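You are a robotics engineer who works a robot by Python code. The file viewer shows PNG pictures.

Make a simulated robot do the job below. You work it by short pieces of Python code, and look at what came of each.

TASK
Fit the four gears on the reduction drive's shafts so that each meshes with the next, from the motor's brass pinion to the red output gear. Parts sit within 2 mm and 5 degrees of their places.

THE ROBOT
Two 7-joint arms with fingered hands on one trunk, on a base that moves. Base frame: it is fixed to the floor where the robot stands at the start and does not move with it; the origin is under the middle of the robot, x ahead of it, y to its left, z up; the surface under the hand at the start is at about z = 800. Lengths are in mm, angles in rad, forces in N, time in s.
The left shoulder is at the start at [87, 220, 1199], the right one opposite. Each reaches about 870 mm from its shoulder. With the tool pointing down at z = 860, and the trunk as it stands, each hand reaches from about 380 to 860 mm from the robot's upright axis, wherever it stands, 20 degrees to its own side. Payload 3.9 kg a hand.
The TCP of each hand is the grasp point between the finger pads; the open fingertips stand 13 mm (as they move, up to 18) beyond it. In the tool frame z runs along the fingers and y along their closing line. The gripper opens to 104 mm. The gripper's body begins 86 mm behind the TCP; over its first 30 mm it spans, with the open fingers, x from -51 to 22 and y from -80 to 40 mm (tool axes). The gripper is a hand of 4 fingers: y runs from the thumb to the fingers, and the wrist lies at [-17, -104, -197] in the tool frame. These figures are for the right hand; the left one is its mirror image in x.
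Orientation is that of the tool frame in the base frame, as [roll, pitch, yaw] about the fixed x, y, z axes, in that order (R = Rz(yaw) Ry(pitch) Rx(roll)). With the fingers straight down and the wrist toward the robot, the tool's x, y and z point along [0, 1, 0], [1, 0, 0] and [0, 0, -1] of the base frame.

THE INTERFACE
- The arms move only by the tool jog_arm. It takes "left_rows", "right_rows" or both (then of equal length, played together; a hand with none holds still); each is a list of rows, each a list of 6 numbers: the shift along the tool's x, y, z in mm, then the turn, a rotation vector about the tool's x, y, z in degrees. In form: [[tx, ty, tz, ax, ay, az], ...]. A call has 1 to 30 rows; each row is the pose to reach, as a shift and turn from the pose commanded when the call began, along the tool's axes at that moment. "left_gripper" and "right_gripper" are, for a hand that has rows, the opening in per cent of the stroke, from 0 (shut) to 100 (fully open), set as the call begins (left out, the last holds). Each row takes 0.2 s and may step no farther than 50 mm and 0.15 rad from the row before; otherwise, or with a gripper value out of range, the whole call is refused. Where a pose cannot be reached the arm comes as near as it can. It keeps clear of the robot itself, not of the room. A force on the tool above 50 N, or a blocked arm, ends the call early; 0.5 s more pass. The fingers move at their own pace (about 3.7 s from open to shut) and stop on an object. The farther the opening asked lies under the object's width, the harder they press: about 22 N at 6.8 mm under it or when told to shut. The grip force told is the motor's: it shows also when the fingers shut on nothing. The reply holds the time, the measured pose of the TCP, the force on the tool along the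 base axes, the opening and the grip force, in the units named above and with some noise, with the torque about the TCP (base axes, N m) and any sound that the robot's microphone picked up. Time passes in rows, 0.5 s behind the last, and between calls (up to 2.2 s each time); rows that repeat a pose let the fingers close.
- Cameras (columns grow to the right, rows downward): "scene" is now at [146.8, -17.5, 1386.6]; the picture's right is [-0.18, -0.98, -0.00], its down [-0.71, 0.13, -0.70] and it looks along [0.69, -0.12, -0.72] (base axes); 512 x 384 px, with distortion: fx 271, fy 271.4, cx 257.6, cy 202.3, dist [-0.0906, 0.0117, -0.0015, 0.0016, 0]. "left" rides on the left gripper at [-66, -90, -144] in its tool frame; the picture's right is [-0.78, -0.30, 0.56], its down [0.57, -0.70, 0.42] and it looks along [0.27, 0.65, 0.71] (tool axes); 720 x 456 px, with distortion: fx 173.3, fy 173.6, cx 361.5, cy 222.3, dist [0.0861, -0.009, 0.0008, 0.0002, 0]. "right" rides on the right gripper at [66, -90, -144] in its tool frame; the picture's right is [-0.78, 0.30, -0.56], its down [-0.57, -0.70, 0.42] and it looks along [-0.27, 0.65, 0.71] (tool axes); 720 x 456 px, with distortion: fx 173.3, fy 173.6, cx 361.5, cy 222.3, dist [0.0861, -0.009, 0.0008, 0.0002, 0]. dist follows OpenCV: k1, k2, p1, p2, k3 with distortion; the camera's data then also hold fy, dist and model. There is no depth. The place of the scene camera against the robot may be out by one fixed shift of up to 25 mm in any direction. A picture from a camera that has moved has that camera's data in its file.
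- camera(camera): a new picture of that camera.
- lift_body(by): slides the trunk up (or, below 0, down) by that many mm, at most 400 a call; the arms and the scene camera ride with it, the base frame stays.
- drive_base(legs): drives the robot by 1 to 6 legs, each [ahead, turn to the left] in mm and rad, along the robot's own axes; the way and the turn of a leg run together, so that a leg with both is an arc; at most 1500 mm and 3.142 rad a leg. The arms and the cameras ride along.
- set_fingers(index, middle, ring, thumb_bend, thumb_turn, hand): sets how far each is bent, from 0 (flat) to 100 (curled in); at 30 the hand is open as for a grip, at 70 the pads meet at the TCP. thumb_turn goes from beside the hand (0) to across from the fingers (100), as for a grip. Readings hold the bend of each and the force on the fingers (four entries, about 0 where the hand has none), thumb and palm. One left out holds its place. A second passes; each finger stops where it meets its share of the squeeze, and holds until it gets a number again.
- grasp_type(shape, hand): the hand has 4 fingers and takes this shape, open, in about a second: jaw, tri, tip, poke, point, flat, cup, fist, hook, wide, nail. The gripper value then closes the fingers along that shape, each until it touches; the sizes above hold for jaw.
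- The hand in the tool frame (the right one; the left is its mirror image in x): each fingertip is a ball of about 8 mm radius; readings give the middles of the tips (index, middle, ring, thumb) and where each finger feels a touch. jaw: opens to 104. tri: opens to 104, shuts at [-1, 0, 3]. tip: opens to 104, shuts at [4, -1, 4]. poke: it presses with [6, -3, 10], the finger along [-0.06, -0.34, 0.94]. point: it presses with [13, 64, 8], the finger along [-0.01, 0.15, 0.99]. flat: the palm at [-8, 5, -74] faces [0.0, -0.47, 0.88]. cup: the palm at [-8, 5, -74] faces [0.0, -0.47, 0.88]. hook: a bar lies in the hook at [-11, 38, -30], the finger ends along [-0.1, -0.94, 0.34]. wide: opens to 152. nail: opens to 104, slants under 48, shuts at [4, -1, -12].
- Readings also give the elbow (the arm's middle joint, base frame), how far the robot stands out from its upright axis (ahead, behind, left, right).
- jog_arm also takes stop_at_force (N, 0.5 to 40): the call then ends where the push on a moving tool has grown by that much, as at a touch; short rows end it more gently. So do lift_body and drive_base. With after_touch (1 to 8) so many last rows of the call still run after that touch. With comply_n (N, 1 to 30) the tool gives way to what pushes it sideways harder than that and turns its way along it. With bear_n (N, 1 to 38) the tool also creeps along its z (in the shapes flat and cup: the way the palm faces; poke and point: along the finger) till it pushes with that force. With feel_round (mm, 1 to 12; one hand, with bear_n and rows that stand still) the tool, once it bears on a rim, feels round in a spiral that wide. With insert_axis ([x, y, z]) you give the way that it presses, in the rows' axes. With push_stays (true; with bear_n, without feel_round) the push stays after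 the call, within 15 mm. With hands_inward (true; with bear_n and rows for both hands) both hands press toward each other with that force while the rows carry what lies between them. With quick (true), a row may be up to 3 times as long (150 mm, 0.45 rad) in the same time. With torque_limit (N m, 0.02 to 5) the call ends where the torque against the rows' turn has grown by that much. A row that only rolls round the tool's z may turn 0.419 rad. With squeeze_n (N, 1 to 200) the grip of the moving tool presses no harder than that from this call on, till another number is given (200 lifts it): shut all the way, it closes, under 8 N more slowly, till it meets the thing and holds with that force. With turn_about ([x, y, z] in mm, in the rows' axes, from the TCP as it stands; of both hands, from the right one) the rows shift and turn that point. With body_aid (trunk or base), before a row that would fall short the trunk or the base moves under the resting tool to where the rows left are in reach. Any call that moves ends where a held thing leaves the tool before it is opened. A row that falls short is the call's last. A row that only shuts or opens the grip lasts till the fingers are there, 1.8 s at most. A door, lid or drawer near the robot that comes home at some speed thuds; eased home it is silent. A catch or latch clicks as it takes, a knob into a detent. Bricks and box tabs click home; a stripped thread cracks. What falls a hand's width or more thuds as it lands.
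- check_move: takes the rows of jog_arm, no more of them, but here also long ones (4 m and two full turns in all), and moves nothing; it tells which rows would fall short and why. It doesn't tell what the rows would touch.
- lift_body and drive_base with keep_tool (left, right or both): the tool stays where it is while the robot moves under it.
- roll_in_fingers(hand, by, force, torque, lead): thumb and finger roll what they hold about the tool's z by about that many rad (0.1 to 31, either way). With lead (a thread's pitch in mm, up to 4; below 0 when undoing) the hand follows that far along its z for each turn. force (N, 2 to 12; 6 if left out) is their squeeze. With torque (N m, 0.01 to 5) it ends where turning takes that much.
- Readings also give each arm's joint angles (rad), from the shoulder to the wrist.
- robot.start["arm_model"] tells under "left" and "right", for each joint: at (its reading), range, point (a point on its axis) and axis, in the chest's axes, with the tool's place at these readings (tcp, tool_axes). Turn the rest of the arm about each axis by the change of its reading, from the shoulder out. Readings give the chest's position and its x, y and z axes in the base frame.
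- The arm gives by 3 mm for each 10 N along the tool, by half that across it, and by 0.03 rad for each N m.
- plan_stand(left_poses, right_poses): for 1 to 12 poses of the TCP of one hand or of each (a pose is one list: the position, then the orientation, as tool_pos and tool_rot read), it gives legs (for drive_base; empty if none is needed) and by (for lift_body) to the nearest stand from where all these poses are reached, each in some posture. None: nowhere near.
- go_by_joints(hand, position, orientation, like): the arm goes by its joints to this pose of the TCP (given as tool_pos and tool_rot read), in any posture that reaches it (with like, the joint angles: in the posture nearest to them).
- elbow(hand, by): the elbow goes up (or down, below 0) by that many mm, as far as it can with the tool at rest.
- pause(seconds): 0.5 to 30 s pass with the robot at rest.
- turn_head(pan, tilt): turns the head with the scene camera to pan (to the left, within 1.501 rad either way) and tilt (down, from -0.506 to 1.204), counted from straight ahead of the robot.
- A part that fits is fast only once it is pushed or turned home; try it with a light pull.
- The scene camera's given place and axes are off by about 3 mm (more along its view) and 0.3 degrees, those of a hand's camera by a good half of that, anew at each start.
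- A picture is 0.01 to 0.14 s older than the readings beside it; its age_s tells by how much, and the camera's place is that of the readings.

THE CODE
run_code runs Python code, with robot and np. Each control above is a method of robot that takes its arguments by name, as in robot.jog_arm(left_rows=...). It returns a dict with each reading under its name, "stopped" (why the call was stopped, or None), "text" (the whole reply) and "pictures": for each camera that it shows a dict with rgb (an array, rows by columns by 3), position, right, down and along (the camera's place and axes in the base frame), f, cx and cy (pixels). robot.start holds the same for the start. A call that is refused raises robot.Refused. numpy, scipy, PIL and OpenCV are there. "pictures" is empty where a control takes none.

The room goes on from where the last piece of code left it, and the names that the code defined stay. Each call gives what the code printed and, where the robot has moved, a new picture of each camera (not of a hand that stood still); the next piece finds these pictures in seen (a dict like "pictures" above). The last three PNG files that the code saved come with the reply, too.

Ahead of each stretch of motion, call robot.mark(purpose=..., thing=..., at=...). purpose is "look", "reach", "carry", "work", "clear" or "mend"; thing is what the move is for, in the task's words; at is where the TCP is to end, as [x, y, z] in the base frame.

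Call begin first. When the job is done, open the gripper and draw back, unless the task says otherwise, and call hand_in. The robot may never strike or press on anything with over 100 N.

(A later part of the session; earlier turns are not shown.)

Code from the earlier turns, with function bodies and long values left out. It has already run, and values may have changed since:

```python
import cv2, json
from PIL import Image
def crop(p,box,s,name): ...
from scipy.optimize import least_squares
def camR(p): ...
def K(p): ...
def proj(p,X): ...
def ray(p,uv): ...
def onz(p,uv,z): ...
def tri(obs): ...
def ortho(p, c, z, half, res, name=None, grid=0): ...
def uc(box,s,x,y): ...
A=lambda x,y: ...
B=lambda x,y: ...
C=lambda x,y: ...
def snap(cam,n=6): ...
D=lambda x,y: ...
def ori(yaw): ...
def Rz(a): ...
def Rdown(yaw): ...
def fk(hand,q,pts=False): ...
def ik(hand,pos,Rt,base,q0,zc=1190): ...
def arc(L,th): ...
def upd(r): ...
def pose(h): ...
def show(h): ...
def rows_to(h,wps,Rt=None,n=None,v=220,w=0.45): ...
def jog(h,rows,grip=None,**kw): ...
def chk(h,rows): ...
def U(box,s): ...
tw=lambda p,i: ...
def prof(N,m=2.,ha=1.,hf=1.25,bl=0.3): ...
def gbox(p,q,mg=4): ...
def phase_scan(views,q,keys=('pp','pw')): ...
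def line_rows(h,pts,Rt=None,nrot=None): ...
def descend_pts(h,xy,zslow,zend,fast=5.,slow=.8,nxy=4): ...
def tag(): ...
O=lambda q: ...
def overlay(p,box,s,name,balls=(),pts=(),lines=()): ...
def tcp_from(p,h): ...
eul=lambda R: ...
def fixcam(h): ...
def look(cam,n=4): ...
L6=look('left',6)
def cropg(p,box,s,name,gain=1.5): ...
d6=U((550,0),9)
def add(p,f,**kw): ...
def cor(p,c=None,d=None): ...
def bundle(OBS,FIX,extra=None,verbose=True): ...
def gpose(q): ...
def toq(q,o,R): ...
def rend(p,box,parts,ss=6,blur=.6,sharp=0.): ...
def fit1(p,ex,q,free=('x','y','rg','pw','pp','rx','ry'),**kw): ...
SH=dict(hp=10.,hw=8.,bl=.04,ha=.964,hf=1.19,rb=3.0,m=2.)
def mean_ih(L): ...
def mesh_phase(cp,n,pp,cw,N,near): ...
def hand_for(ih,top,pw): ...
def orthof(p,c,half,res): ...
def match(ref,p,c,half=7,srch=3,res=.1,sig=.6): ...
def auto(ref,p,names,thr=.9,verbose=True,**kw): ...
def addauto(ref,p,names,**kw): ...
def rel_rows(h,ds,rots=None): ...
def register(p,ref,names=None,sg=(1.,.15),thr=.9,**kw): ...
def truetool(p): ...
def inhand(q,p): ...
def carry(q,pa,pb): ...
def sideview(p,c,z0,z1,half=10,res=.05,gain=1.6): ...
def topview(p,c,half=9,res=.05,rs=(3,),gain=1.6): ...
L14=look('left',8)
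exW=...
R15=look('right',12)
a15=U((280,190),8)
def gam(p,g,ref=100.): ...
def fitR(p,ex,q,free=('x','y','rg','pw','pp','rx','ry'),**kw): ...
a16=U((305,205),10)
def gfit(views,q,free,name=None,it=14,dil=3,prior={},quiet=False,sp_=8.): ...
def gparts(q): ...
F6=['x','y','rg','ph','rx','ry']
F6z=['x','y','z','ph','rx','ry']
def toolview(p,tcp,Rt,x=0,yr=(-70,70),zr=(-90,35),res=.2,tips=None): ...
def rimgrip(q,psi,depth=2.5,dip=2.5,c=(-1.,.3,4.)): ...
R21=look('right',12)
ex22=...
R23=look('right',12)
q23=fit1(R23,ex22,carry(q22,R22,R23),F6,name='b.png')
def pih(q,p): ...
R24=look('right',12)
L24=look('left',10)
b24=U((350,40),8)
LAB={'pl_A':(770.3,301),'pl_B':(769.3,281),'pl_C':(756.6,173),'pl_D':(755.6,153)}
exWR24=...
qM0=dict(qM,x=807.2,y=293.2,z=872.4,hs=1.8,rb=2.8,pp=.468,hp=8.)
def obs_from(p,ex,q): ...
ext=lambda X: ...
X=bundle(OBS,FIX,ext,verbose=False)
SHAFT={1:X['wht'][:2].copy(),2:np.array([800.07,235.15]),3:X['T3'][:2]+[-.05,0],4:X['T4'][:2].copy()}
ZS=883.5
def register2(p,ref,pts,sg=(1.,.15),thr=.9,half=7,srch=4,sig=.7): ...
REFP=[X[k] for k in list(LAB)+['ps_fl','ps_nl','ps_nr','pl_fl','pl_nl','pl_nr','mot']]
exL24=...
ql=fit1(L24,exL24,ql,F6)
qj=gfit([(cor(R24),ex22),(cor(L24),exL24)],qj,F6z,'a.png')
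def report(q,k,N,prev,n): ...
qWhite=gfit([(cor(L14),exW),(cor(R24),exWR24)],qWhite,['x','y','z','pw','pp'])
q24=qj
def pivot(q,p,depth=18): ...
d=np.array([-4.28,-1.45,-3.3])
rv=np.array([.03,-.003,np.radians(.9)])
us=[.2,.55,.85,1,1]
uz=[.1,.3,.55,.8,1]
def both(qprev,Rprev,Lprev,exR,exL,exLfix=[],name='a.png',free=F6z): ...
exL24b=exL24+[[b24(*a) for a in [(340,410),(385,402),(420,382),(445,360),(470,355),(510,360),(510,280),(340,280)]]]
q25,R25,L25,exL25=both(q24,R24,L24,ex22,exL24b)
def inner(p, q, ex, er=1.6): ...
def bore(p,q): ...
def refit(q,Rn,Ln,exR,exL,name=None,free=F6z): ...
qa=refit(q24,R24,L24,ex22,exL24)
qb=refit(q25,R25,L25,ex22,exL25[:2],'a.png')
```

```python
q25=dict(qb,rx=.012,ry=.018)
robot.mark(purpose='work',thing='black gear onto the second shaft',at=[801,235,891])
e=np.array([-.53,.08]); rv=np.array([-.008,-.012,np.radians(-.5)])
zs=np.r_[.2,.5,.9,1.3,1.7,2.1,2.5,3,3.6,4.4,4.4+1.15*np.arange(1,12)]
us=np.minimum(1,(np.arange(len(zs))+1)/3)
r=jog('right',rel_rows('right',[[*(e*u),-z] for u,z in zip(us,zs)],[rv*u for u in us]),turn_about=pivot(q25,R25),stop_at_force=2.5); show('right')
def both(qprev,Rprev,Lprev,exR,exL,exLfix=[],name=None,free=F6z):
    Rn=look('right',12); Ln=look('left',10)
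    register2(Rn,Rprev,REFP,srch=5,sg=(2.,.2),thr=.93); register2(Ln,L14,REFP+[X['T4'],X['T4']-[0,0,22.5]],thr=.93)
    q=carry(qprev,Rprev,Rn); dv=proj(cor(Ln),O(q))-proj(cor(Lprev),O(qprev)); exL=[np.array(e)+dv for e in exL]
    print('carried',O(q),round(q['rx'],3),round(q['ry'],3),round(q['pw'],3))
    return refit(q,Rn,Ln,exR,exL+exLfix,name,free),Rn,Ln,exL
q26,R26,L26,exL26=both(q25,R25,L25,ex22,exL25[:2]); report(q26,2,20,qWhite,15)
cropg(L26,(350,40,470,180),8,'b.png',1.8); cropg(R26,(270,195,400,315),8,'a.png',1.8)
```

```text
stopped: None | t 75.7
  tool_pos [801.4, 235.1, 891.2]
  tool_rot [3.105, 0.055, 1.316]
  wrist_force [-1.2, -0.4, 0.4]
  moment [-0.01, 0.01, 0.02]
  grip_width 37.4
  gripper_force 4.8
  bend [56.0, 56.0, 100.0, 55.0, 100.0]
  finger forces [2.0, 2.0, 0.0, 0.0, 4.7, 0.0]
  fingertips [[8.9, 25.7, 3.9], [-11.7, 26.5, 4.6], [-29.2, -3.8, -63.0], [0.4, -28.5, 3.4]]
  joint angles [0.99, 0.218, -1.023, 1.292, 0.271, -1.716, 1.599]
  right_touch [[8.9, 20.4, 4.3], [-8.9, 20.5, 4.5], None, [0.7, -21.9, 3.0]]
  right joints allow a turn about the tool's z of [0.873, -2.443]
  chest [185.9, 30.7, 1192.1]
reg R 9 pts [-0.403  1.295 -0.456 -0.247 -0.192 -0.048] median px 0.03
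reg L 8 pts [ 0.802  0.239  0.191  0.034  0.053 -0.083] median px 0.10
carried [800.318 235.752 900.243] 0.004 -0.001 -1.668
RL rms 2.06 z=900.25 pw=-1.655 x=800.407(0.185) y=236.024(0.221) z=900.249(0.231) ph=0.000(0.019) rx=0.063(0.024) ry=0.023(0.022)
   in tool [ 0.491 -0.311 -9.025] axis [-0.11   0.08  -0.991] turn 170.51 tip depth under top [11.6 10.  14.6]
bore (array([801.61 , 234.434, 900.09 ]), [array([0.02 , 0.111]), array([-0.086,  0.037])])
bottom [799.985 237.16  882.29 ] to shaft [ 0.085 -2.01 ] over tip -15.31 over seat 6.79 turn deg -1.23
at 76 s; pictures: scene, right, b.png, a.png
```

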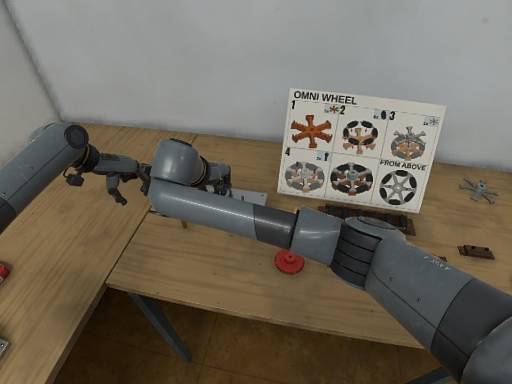

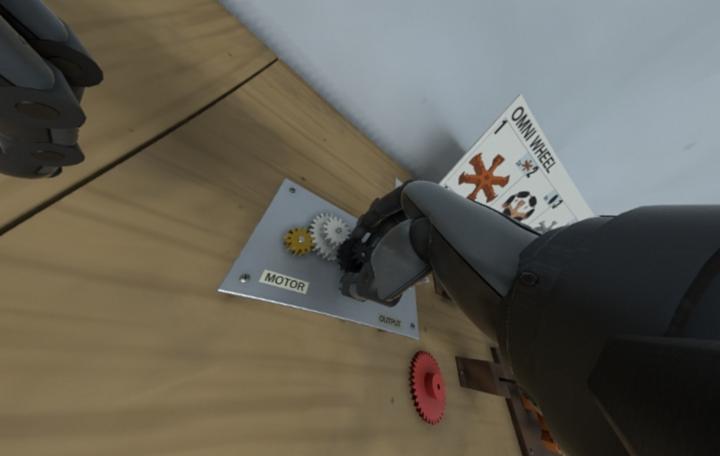

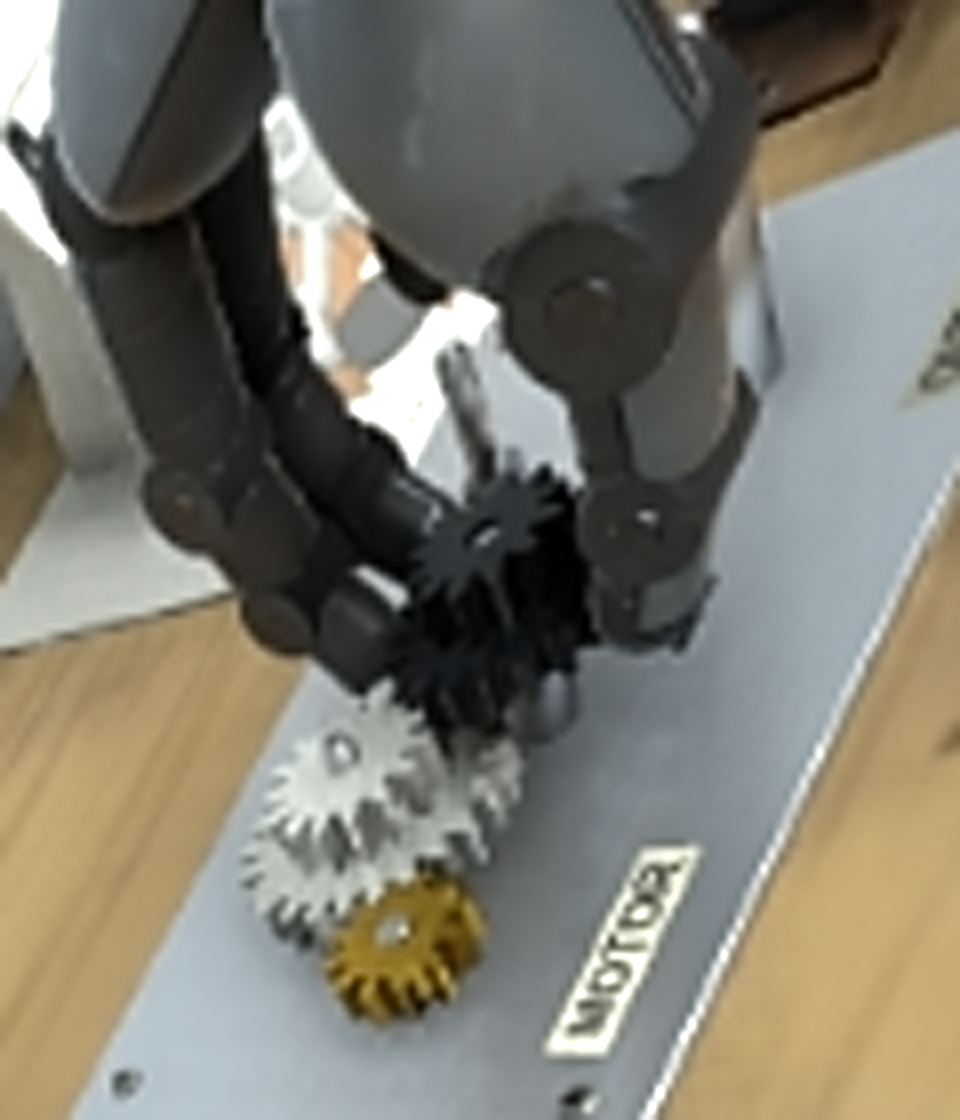

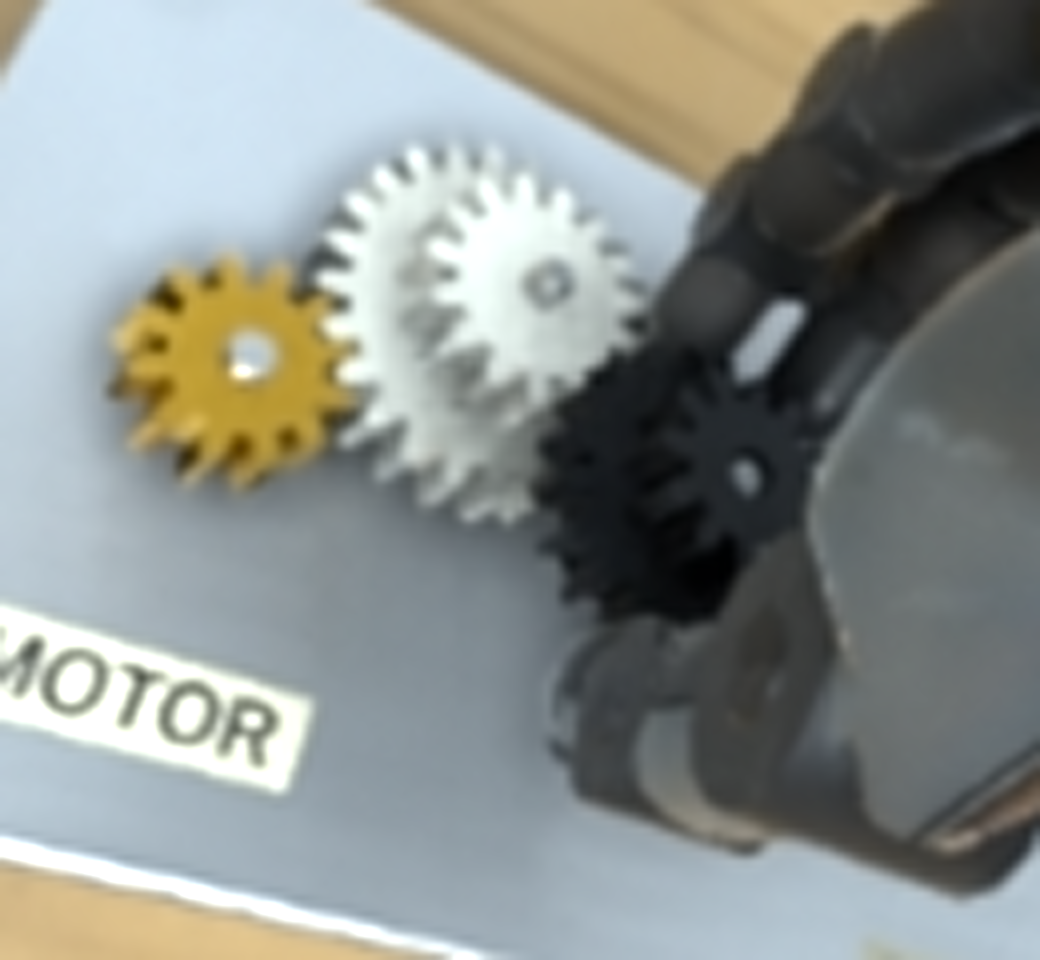

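```python
robot.mark(purpose='clear',thing='black gear',at=[801,235,892])
r=jog('right',rel_rows('right',[[0,0,0],[0,0,.5]]),grip=49); show('right')
R27=look('right',10); L27=look('left',10)
cropg(L27,(350,40,470,180),8,'b.png',1.8); cropg(R27,(270,195,400,315),8,'a.png',1.8)
```

```text
stopped: None | t 77.2
  tool_pos [800.2, 235.0, 891.8]
  tool_rot [3.105, 0.055, 1.318]
  wrist_force [-0.7, -0.9, 1.2]
  moment [0.01, 0.0, 0.0]
  grip_width 50.5
  gripper_force 0.0
  bend [50.0, 50.0, 95.0, 51.0, 100.0]
  finger forces [0.0, 0.0, 0.0, 0.0, 0.0, 0.0]
  fingertips [[9.7, 32.6, 3.2], [-11.0, 32.3, 4.1], [-29.7, -7.1, -54.1], [0.2, -33.7, 2.9]]
  joint angles [0.988, 0.218, -1.023, 1.295, 0.271, -1.717, 1.599]
  right joints allow a turn about the tool's z of [0.873, -2.443]
  chest [186.0, 30.8, 1192.1]
at 77 s; pictures: scene, right, b.png, a.png
```

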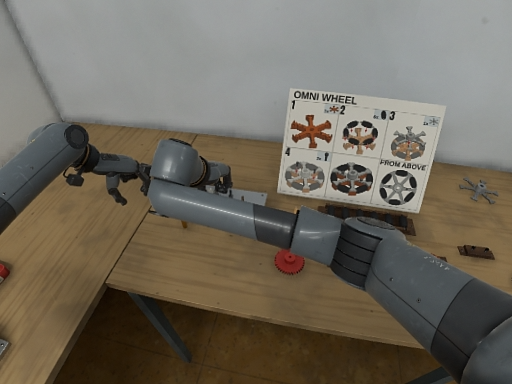

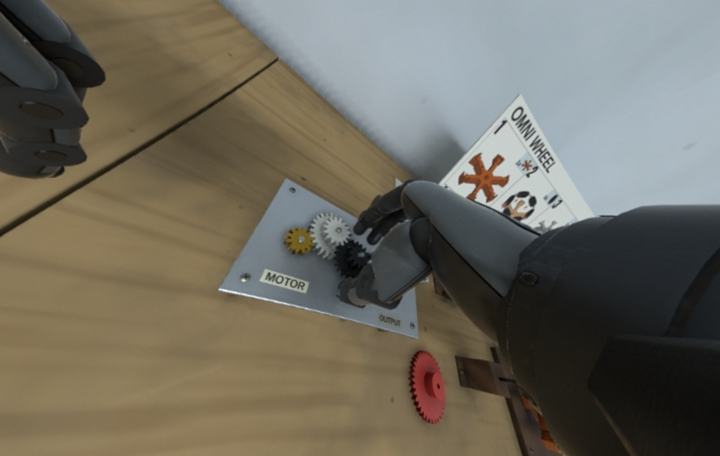

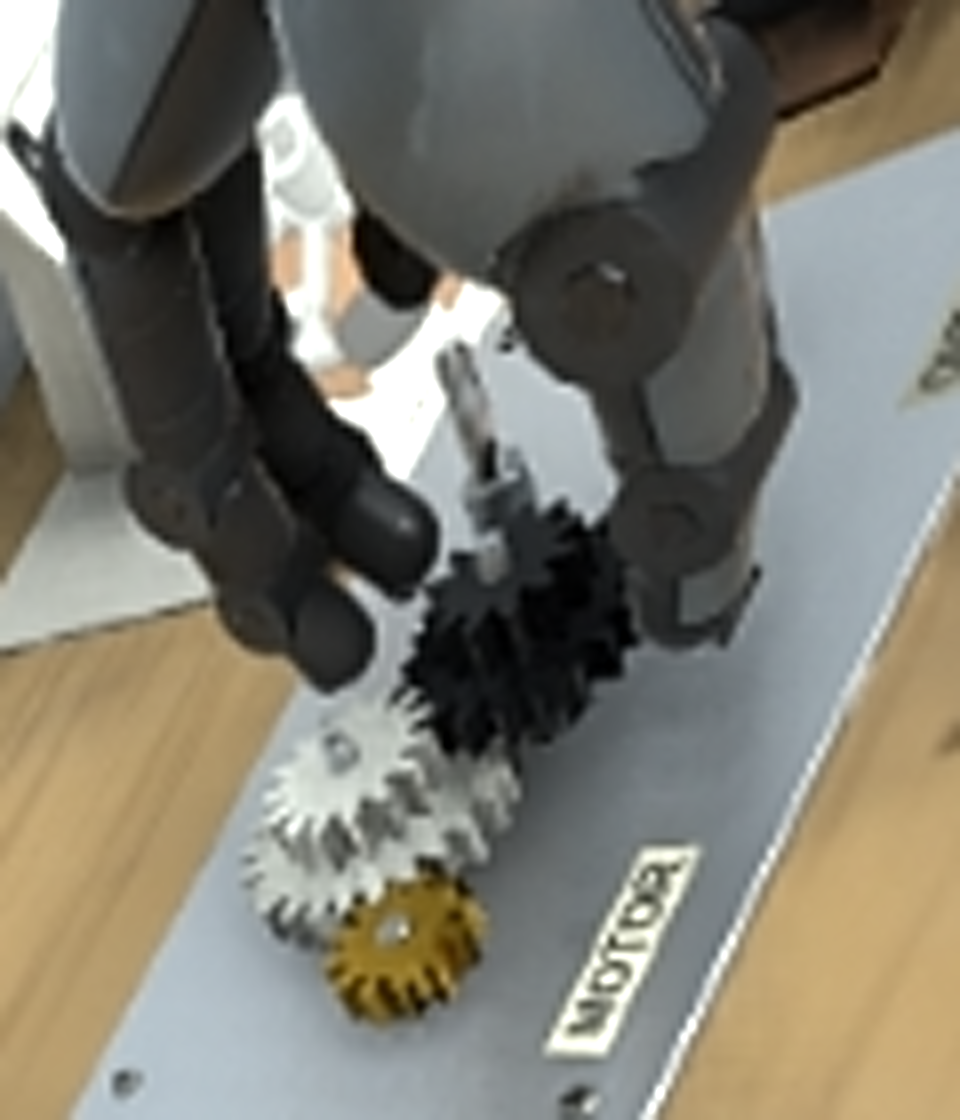

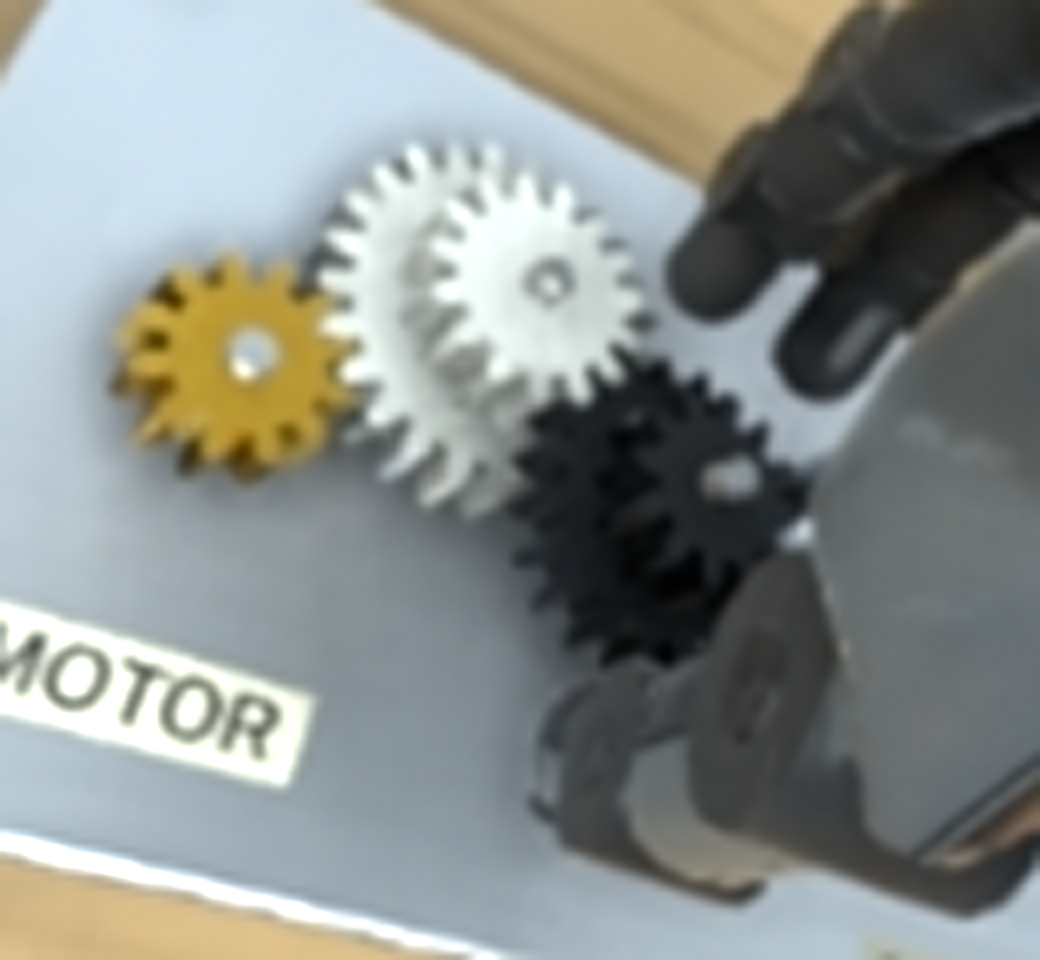

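```python
register2(R27,R26,REFP,sg=(2.,.2)); register2(L27,L14,REFP)
a27=U((270,195),8)
exKR=[[a27(*a) for a in [(560,700),(600,665),(690,660),(745,570),(800,530),(805,470),(900,470),(900,800)]],[a27(*a) for a in [(480,500),(515,470),(530,420),(590,400),(620,355),(650,340),(650,300),(480,300)]],[a27(*a) for a in [(765,350),(790,405),(850,410),(850,300)]]]
exKL=[[b24(*a) for a in [(380,690),(425,700),(445,755),(520,760),(520,800),(380,800)]],[b24(*a) for a in [(600,480),(605,540),(632,590),(640,660),(700,660),(700,480)]],[b24(*a) for a in [(460,470),(470,535),(545,520),(545,470)]],[b24(*a) for a in [(380,600),(420,595),(448,550),(440,490),(380,490)]]]
q=dict(q26,x=SHAFT[2][0],y=SHAFT[2][1],z=893.5,rx=0,ry=0,hs=4.,rb=2.85)
qBlack=gfit([(cor(R27),exKR),(cor(L27),exKL)],q,['x','y','z','pw','pp','rx','ry','hs'],'c.png'); report(qBlack,2,20,qWhite,15)
print('pp-pw',qBlack['pp']-qBlack['pw'],qj['pp']-qj['pw'])
t27=truetool(R27); tp=R27['tips']
Image.fromarray(np.hstack([toolview(L27,*t27,tp[0][0],(10,60),(-30,30),.1,[tp[0]]),toolview(L27,*t27,tp[1][0],(10,60),(-30,30),.1,[tp[1]]),toolview(L27,*t27,tp[3][0],(-60,-10),(-30,30),.1,[tp[3]])])).save('a.png')
# blue gear from the earlier views
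gbl=tri([(cor(R15),a15(700,131)),(cor(L6),d6(385,146))]); print(gbl)
o=onz(cor(L6),d6(385,146),818); bs=[]
for N,n in ((30,11),(30,12),(30,13),(31,12),(29,12)):
    q=dict(x=o[0],y=o[1],z=o[2],N=N,n=n,pw=0,pp=0,**SH)
    q=phase_scan([(cor(L6),[])],q); print(N,n,end=' '); bs.append(fit1(L6,[],q,['x','y','pw','pp'],it=8))
qB0=min(bs,key=lambda q:q['rms'])
```

```text
reg R 11 pts [-0.578  0.381 -0.012 -0.125 -0.177 -0.12 ] median px 0.04
reg L 9 pts [ 0.447  0.365  0.117  0.008  0.002 -0.124] median px 0.08
RL rms 2.77 z=893.69 pw=-1.682 x=800.288(0.067) y=235.335(0.079) z=893.695(0.078) pw=-1.682(0.003) pp=-1.582(0.006) rx=0.008(0.006) ry=0.005(0.005) hs=4.027(0.165)
bottom [800.192 235.477 875.696] to shaft [-0.122 -0.327] over tip -21.90 over seat 0.20 turn deg 0.33
pp-pw 0.10035099830921168 0.10600398341448591
(array([ 700.824, -552.695,  821.79 ]), [array([ 0.008, -0.014]), array([0.01 , 0.011])])
30 11 L rms 3.03 z=818.00 pw=-0.010 x=702.304(0.039) y=-559.582(0.051) pw=-0.010(0.002) pp=0.035(0.006)
30 12 L rms 2.61 z=818.00 pw=-0.008 x=702.447(0.032) y=-559.870(0.043) pw=-0.008(0.001) pp=0.196(0.005)
30 13 L rms 3.09 z=818.00 pw=-0.009 x=702.432(0.042) y=-559.895(0.055) pw=-0.009(0.002) pp=0.337(0.006)
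31 12 L rms 3.48 z=818.00 pw=0.064 x=702.774(0.045) y=-560.153(0.061) pw=0.064(0.002) pp=0.209(0.006)
29 12 L rms 3.37 z=818.00 pw=0.142 x=702.334(0.048) y=-559.381(0.063) pw=0.142(0.002) pp=0.205(0.006)
at 77 s; pictures: c.png, a.png
```

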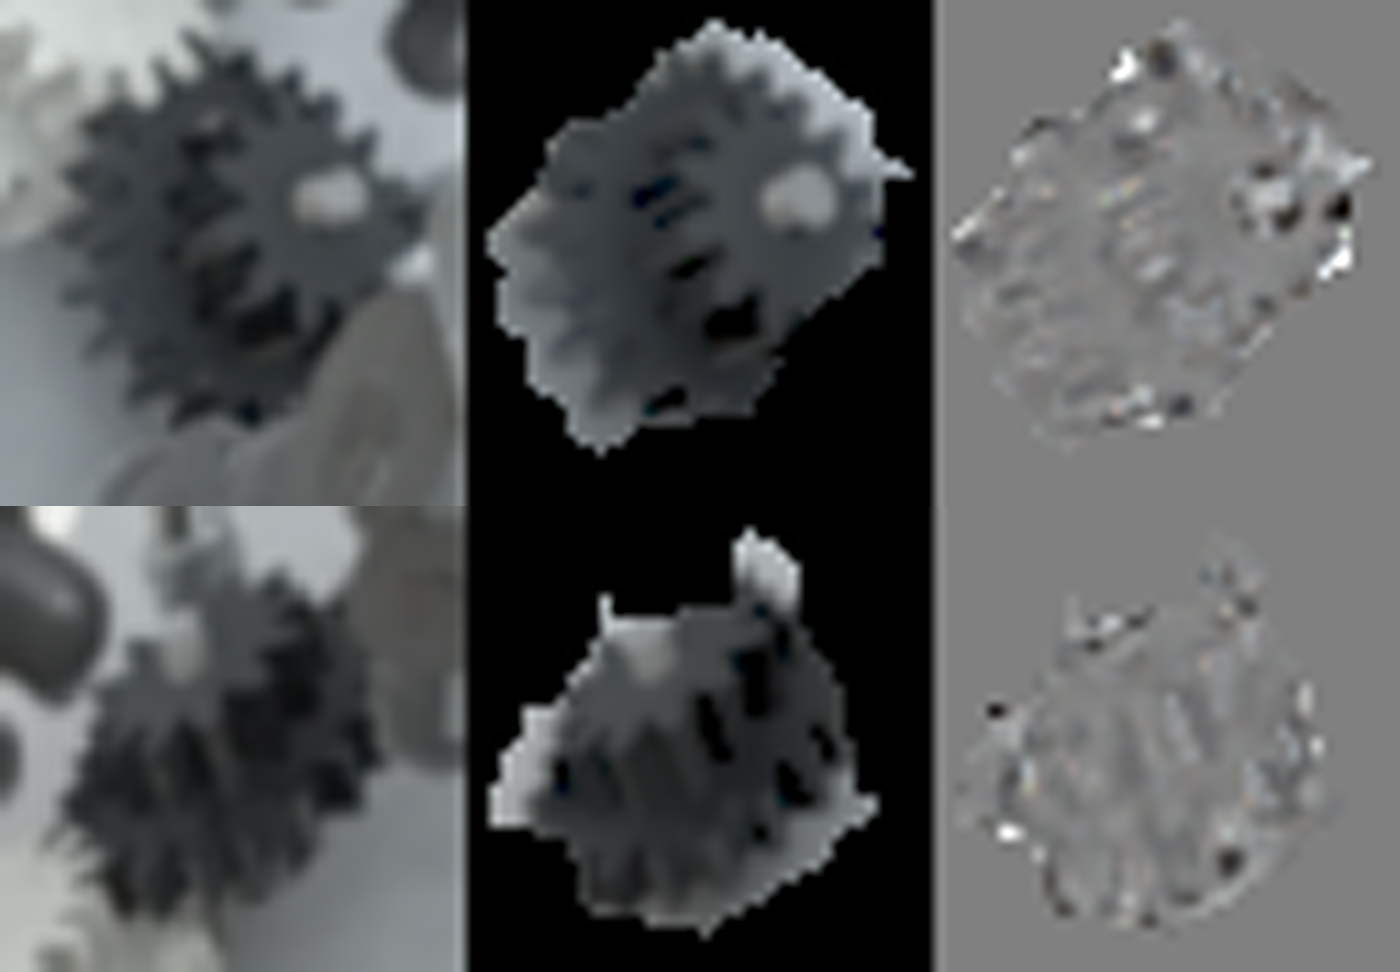

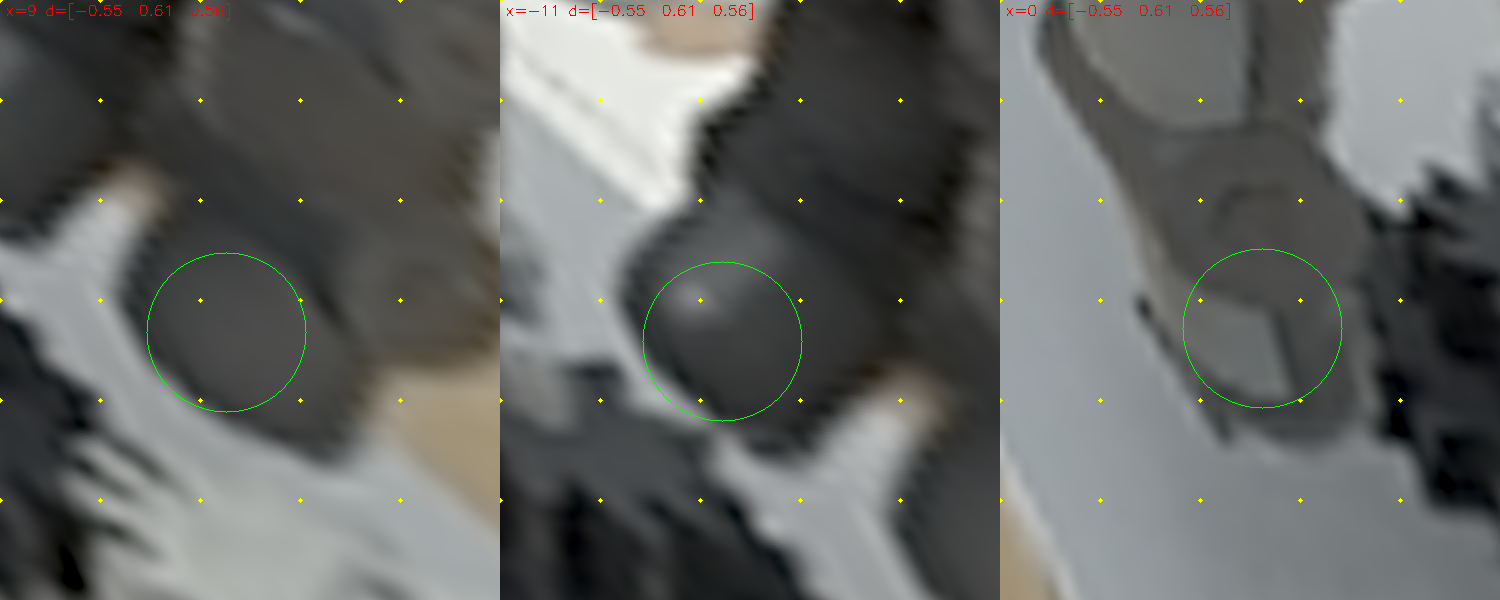

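```python
psiB=np.radians(-33.8); RB=Rdown(psiB); hb=np.array([702.4,-559.9,880])-RB@np.array([4,-1,0])
robot.mark(purpose='reach',thing='blue gear',at=[float(hb[0]),float(hb[1]),806])
p0,_=pose('right')
rows=rows_to('right',[p0+[0,0,70],p0+[0,-20,90],[795,-120,990],[730,-500,950],hb],RB,n=30)
print(rows_to.path.round()[:14],np.linalg.norm(np.diff(rows_to.path,axis=0),axis=1).max())
```

```text
[[800. 235. 894.]
 [800. 235. 902.]
 [800. 235. 914.]
 [800. 235. 931.]
 [800. 233. 952.]
 [800. 221. 974.]
 [800. 192. 979.]
 [799. 158. 982.]
 [799. 121. 983.]
 [798.  82. 985.]
 [797.  40. 986.]
 [796.  -5. 987.]
 [794. -50. 986.]
 [790. -97. 985.]] 47.34725192669969
at 77 s; pictures: none, as the robot has not moved
```

```python
if 'every row' in chk('right',rows):
    r=jog('right',rows); show('right')
    upd(robot.grasp_type(shape='nail',hand='right')); show('right')
    R28=look('right',8)
    p0,_=pose('right')
    r=jog('right',rows_to('right',[[hb[0],hb[1],838]],RB,n=11),grip=37); show('right')
    R29=look('right',12); L29=look('left',10); S29=look('scene',6)
    cropg(R29,(280,170,440,330),7,'a.png',1.8)
    cropg(L29,(350,40,470,180),8,'b.png',1.8)
```

```text
every row is in reach
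right fingertips at the last pose, as now bent (base frame): [[733.0, -574.0, 873.0], [721.0, -591.0, 873.0], [677.0, -585.0, 931.0], [672.0, -544.0, 874.0]]
stopped: None | t 83.5
  tool_pos [700.5, -563.9, 876.3]
  tool_rot [-3.136, -0.004, 0.978]
  wrist_force [-0.9, 0.2, 0.4]
  moment [-0.01, 0.02, 0.0]
  grip_width 50.3
  gripper_force 0.1
  bend [50.0, 50.0, 95.0, 51.0, 100.0]
  finger forces [0.0, 0.0, 0.0, 0.0, 0.0, 0.0]
  fingertips [[9.7, 32.6, 3.2], [-11.0, 32.3, 4.1], [-29.7, -7.1, -54.1], [0.2, -33.7, 2.9]]
  joint angles [-0.571, 0.824, 0.658, 1.765, 0.681, -1.108, 0.552]
  right joints allow a turn about the tool's z of [1.571, -1.92]
  chest [186.0, 30.5, 1191.8]
stopped: None | t 84.4
  tool_pos [700.6, -563.7, 876.5]
  tool_rot [-3.136, -0.002, 0.978]
  wrist_force [0.1, 0.3, -0.6]
  moment [0.0, -0.03, -0.01]
  grip_width 99.2
  gripper_force 0.0
  bend [31.0, 92.0, 95.0, 30.0, 98.0]
  finger forces [0.0, 0.1, 0.0, 0.1, 0.0, 0.0]
  fingertips [[12.8, 58.1, 2.6], [-10.9, -3.4, -43.6], [-29.7, -7.1, -54.1], [0.5, -60.2, 1.6]]
  joint angles [-0.571, 0.824, 0.658, 1.766, 0.681, -1.108, 0.552]
  chest [186.0, 30.5, 1191.8]
stopped: None | t 88.4
  tool_pos [700.9, -565.2, 839.8]
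  tool_rot [-3.141, 0.003, 0.977]
  wrist_force [0.1, 1.0, 0.2]
  moment [0.02, 0.0, -0.04]
  grip_width 38.5
  gripper_force 0.0
  bend [67.0, 93.0, 95.0, 45.0, 100.0]
  finger forces [0.1, 0.0, 0.0, 0.0, 0.0, 0.0]
  fingertips [[10.7, 26.1, -11.7], [-10.5, -2.9, -45.7], [-29.7, -7.1, -54.1], [0.5, -27.6, -13.5]]
  joint angles [-0.543, 0.784, 0.592, 1.709, 0.618, -1.031, 0.552]
  right joints allow a turn about the tool's z of [2.443, -1.745]
  chest [186.1, 30.5, 1191.8]
at 88 s; pictures: scene, right, a.png, b.png
```

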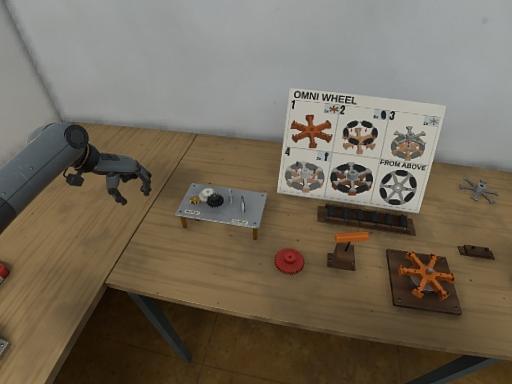

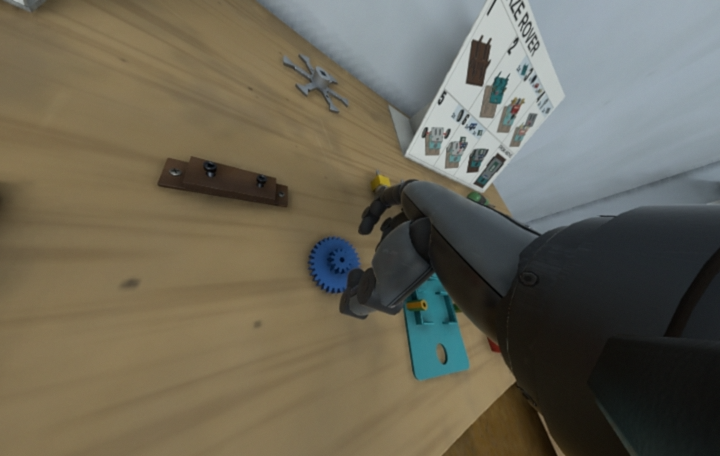

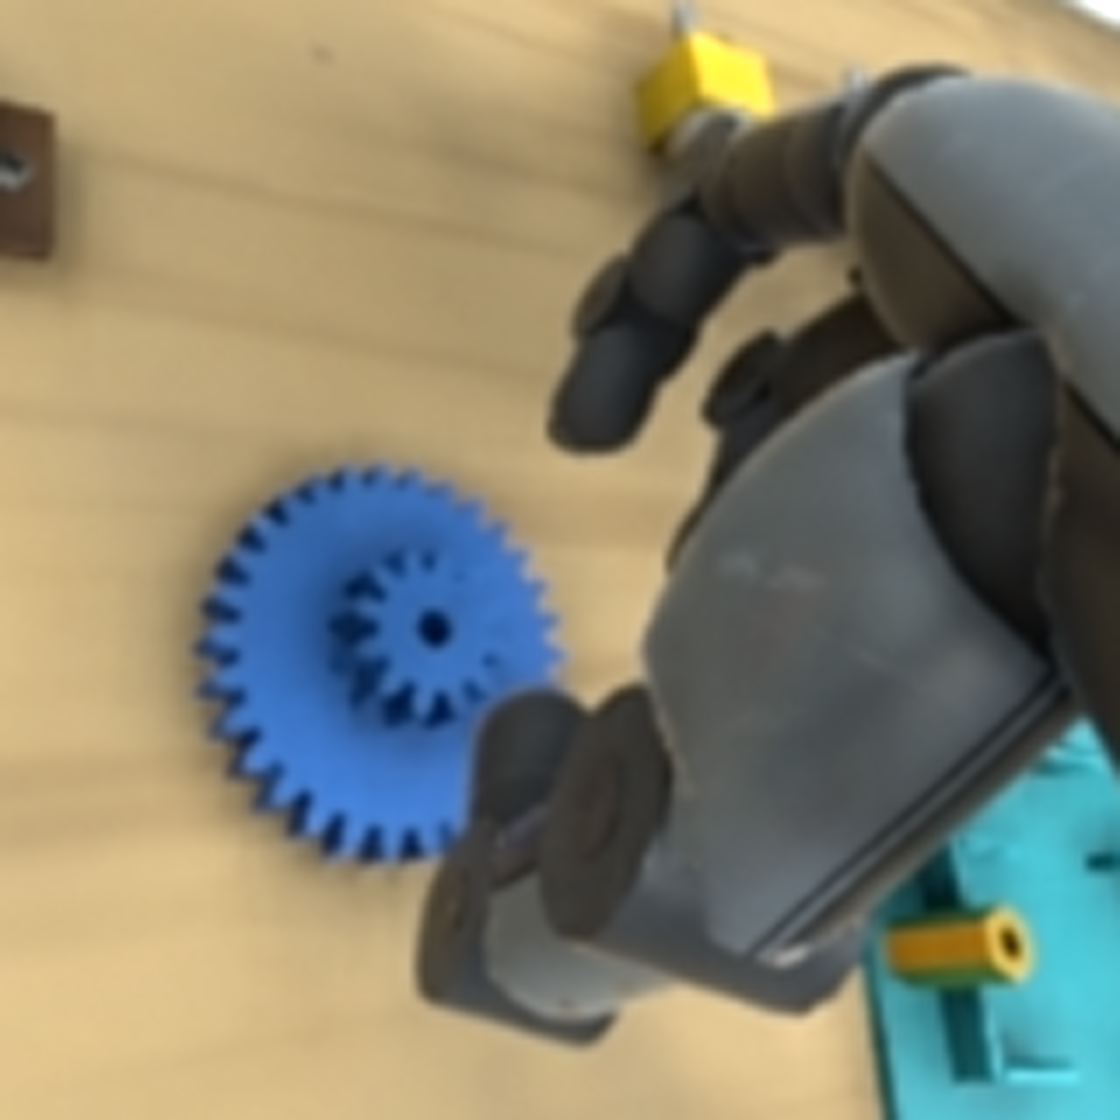

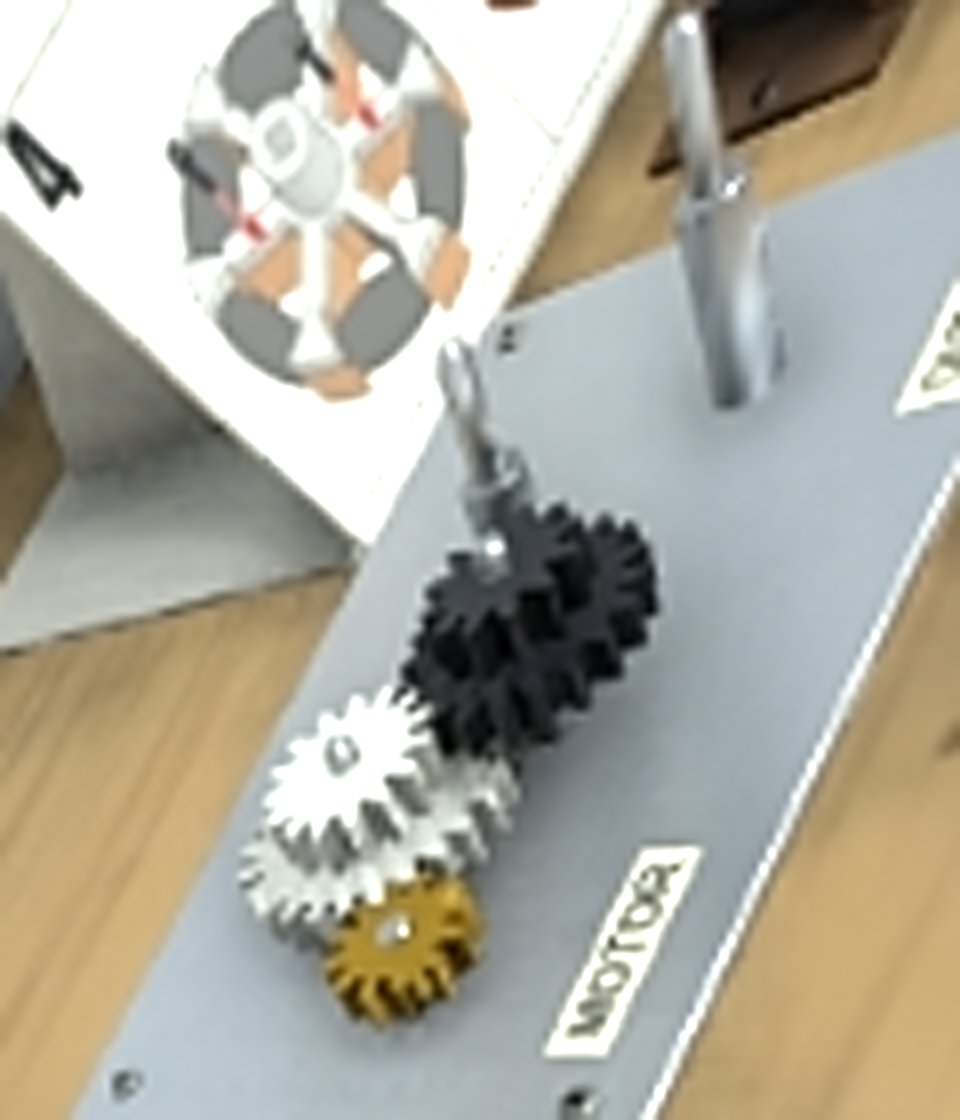

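```python
a29=U((280,170),7)
def ontool(p,uv,x):
    c=cor(p); t,Rt=truetool(p); o=Rt.T@(c['position']-t); d=Rt.T@ray(c,uv); return o+d*(x-o[0])/d[0]
for x in (8,10,12): print('thumb IP',ontool(R29,a29(455,910),x),' in tri',ontool(R21,a16(387,850),x),'thumb MP',ontool(R29,a29(603,815),x+3))
for x in (17,19): print('index DIP',ontool(R29,a29(597,295),x),'in tri',ontool(R21,a16(570,105),x-1))
ex29=[[a29(*a) for a in [(410,880),(455,825),(465,730),(500,685),(560,680),(640,660),(700,900),(410,1000)]]]
o=onz(cor(R29),a29(435,629),818)
qB=fit1(R29,ex29,dict(qB0,x=o[0],y=o[1],z=818),['x','y','rg','pw','pp'],name='a.png'); pih(qB,R29); print(o)
register2(L29,L14,REFP)
exKL=[exKL[0],exKL[2]]
qBlack=gfit([(cor(R27),exKR),(cor(L29),exKL)],dict(qBlack,rx=0,ry=0),['x','y','z','pw','pp'])
overlay(cor(R29),(325,195,405,325),9,'b.png',[(tw(R29,i),7) for i in (0,3)]);
```

```text
thumb IP [  8.    -50.527 -20.354]  in tri [  8.    -41.502 -11.41 ] thumb MP [ 11.    -46.699 -49.96 ]
thumb IP [ 10.    -51.922 -24.666]  in tri [ 10.    -43.208 -16.031] thumb MP [ 13.    -48.31  -53.432]
thumb IP [ 12.    -53.317 -28.979]  in tri [ 12.    -44.914 -20.651] thumb MP [ 15.    -49.92  -56.903]
index DIP [ 17.     46.568 -10.727] in tri [16.    47.643 -1.966]
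index DIP [ 19.     40.957 -16.224] in tri [18.    42.101 -7.702]
R rms 2.10 z=817.56 pw=-0.006 x=703.907(0.023) y=-557.302(0.023) rg=0.000(0.229) pw=-0.006(0.001) pp=0.200(0.003)
   in tool [ 8.295 -1.914 22.213] axis [-0.003 -0.001 -1.   ] turn 56.33 tip depth under top [-33.9 -68.  -35.8]
[ 703.652 -557.24   818.   ]
reg L 11 pts [ 0.418  0.496 -0.317 -0.02   0.046  0.015] median px 0.05
RL rms 2.95 z=893.70 pw=-1.683 x=800.203(0.047) y=235.538(0.062) z=893.702(0.062) pw=-1.683(0.003) pp=-1.578(0.005)
at 88 s; pictures: a.png, b.png
```

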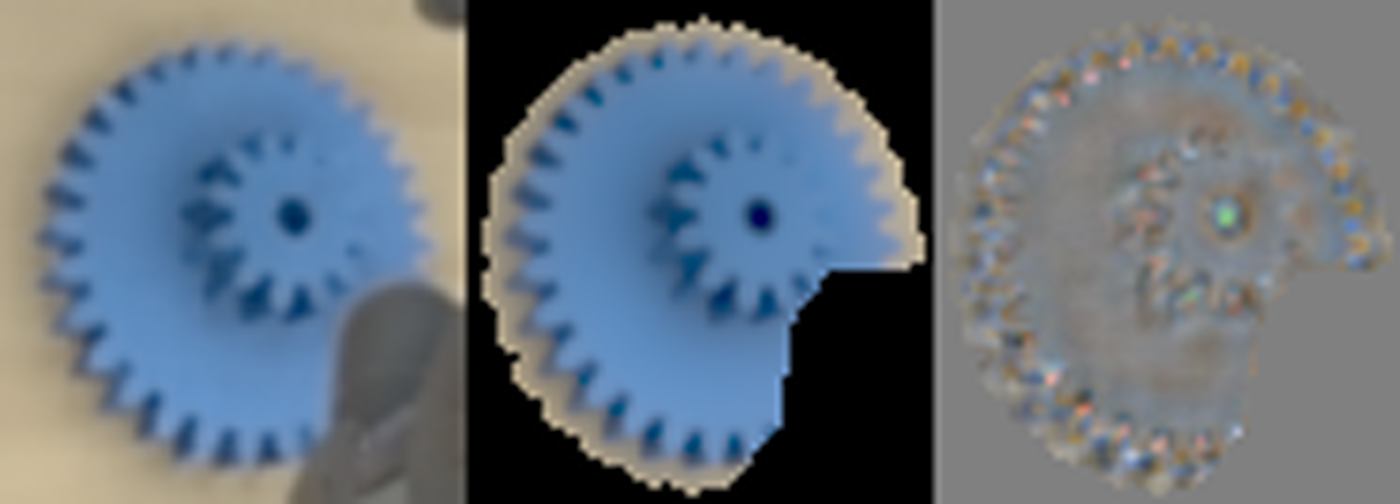

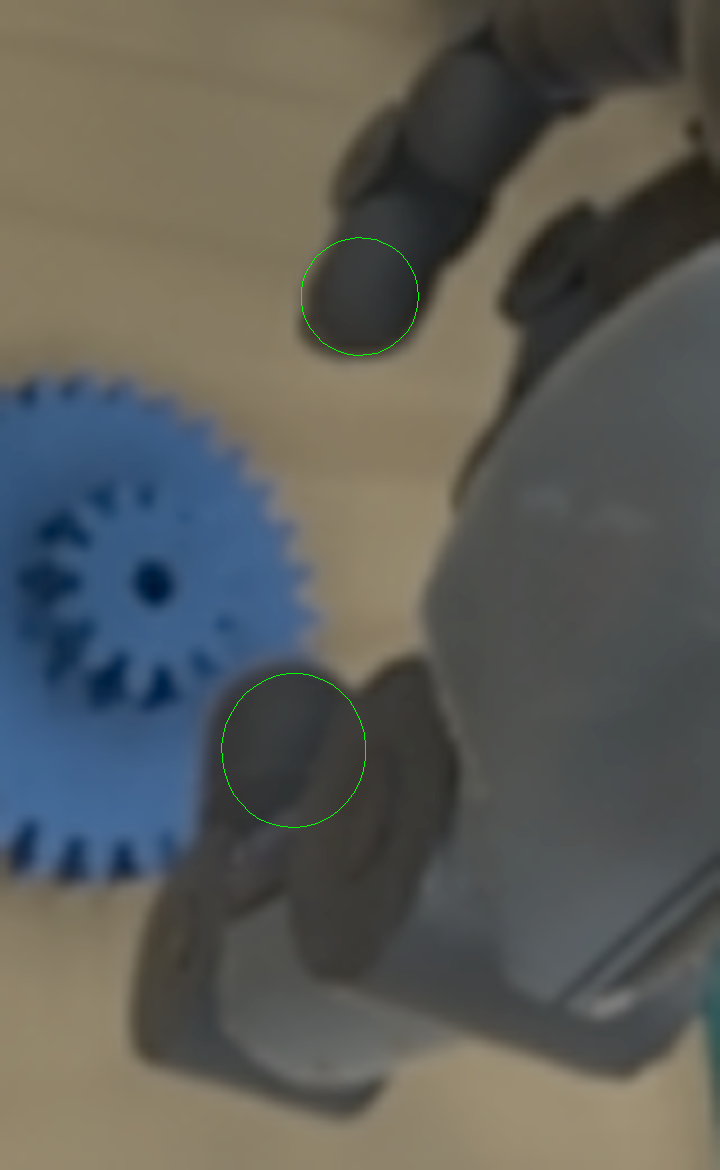

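```python
RB=Rdown(np.radians(-46.1)); tg=np.array([703.85,-557.3,803.])-RB@np.array([4.9,-.6,0])
zs=[837.5,834,829.5,825,820.5,816,812,809,807,806,805.2,804.5,803.9,803.3,802.7,802.1,801.5,800.9]
p0,_=pose('right')
pts=[np.r_[p0[:2]+(tg[:2]-p0[:2])*min(1,(i+1)/4),z] for i,z in enumerate(zs)]
r=jog('right',line_rows('right',pts,RB,5),stop_at_force=2.2); show('right')
R30=look('right',12)
cropg(R30,(280,170,440,330),7,'a.png',1.8)
ex30=[[a29(*a) for a in [(410,880),(455,825),(465,730),(500,685),(560,680),(635,675),(640,610),(680,500),(700,380),(800,380),(800,900),(410,1000)]],[a29(*a) for a in [(540,420),(560,455),(610,465),(645,440),(670,380),(600,250)]]]
q30=fit1(R30,ex30,qB,['x','y']); q30=fit1(R30,ex30,q30,F6,name='b.png'); pih(q30,R30)
```

```text
stopped: stopped in row 16 (right hand): the force on the tool changed by as much as was asked; the commanded pose now lies on the row's line, as far along as the tool got | t 92.2
  tool_pos [700.2, -558.4, 804.6]
  tool_rot [3.136, -0.007, 0.773]
  wrist_force [-0.7, -1.4, 3.2]
  moment [0.03, -0.02, 0.03]
  grip_width 37.8
  gripper_force 0.1
  bend [67.0, 93.0, 95.0, 45.0, 100.0]
  finger forces [1.3, 0.0, 0.0, 0.1, 0.8, 0.0]
  fingertips [[10.7, 26.1, -11.7], [-10.5, -2.9, -45.7], [-29.7, -7.1, -54.1], [1.2, -28.1, -12.5]]
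  joint angles [-0.463, 0.698, 0.52, 1.662, 0.393, -1.059, 0.78]
  right_touch [[14.0, 21.0, -4.0], None, None, [5.7, -23.2, -4.2]]
  right joints allow a turn about the tool's z of [2.269, -1.92]
  stopped in row 16 (right hand) the force on the tool changed by as much as was asked; the commanded pose now lies on the row's line, as far along as the tool got
  chest [185.7, 30.9, 1191.8]
R rms 1.61 z=817.56 pw=-0.006 x=703.322(0.018) y=-555.529(0.021)
R rms 1.57 z=817.86 pw=-0.006 x=703.273(0.026) y=-555.297(0.023) rg=0.000(0.210) ph=0.000(0.002) rx=-0.000(0.003) ry=0.000(0.003)
   in tool [  4.459  -0.001 -13.229] axis [ 0.007  0.005 -1.   ] turn 44.66 tip depth under top [  1.3 -32.3   0.9]
at 92 s; pictures: scene, right, a.png, b.png
```

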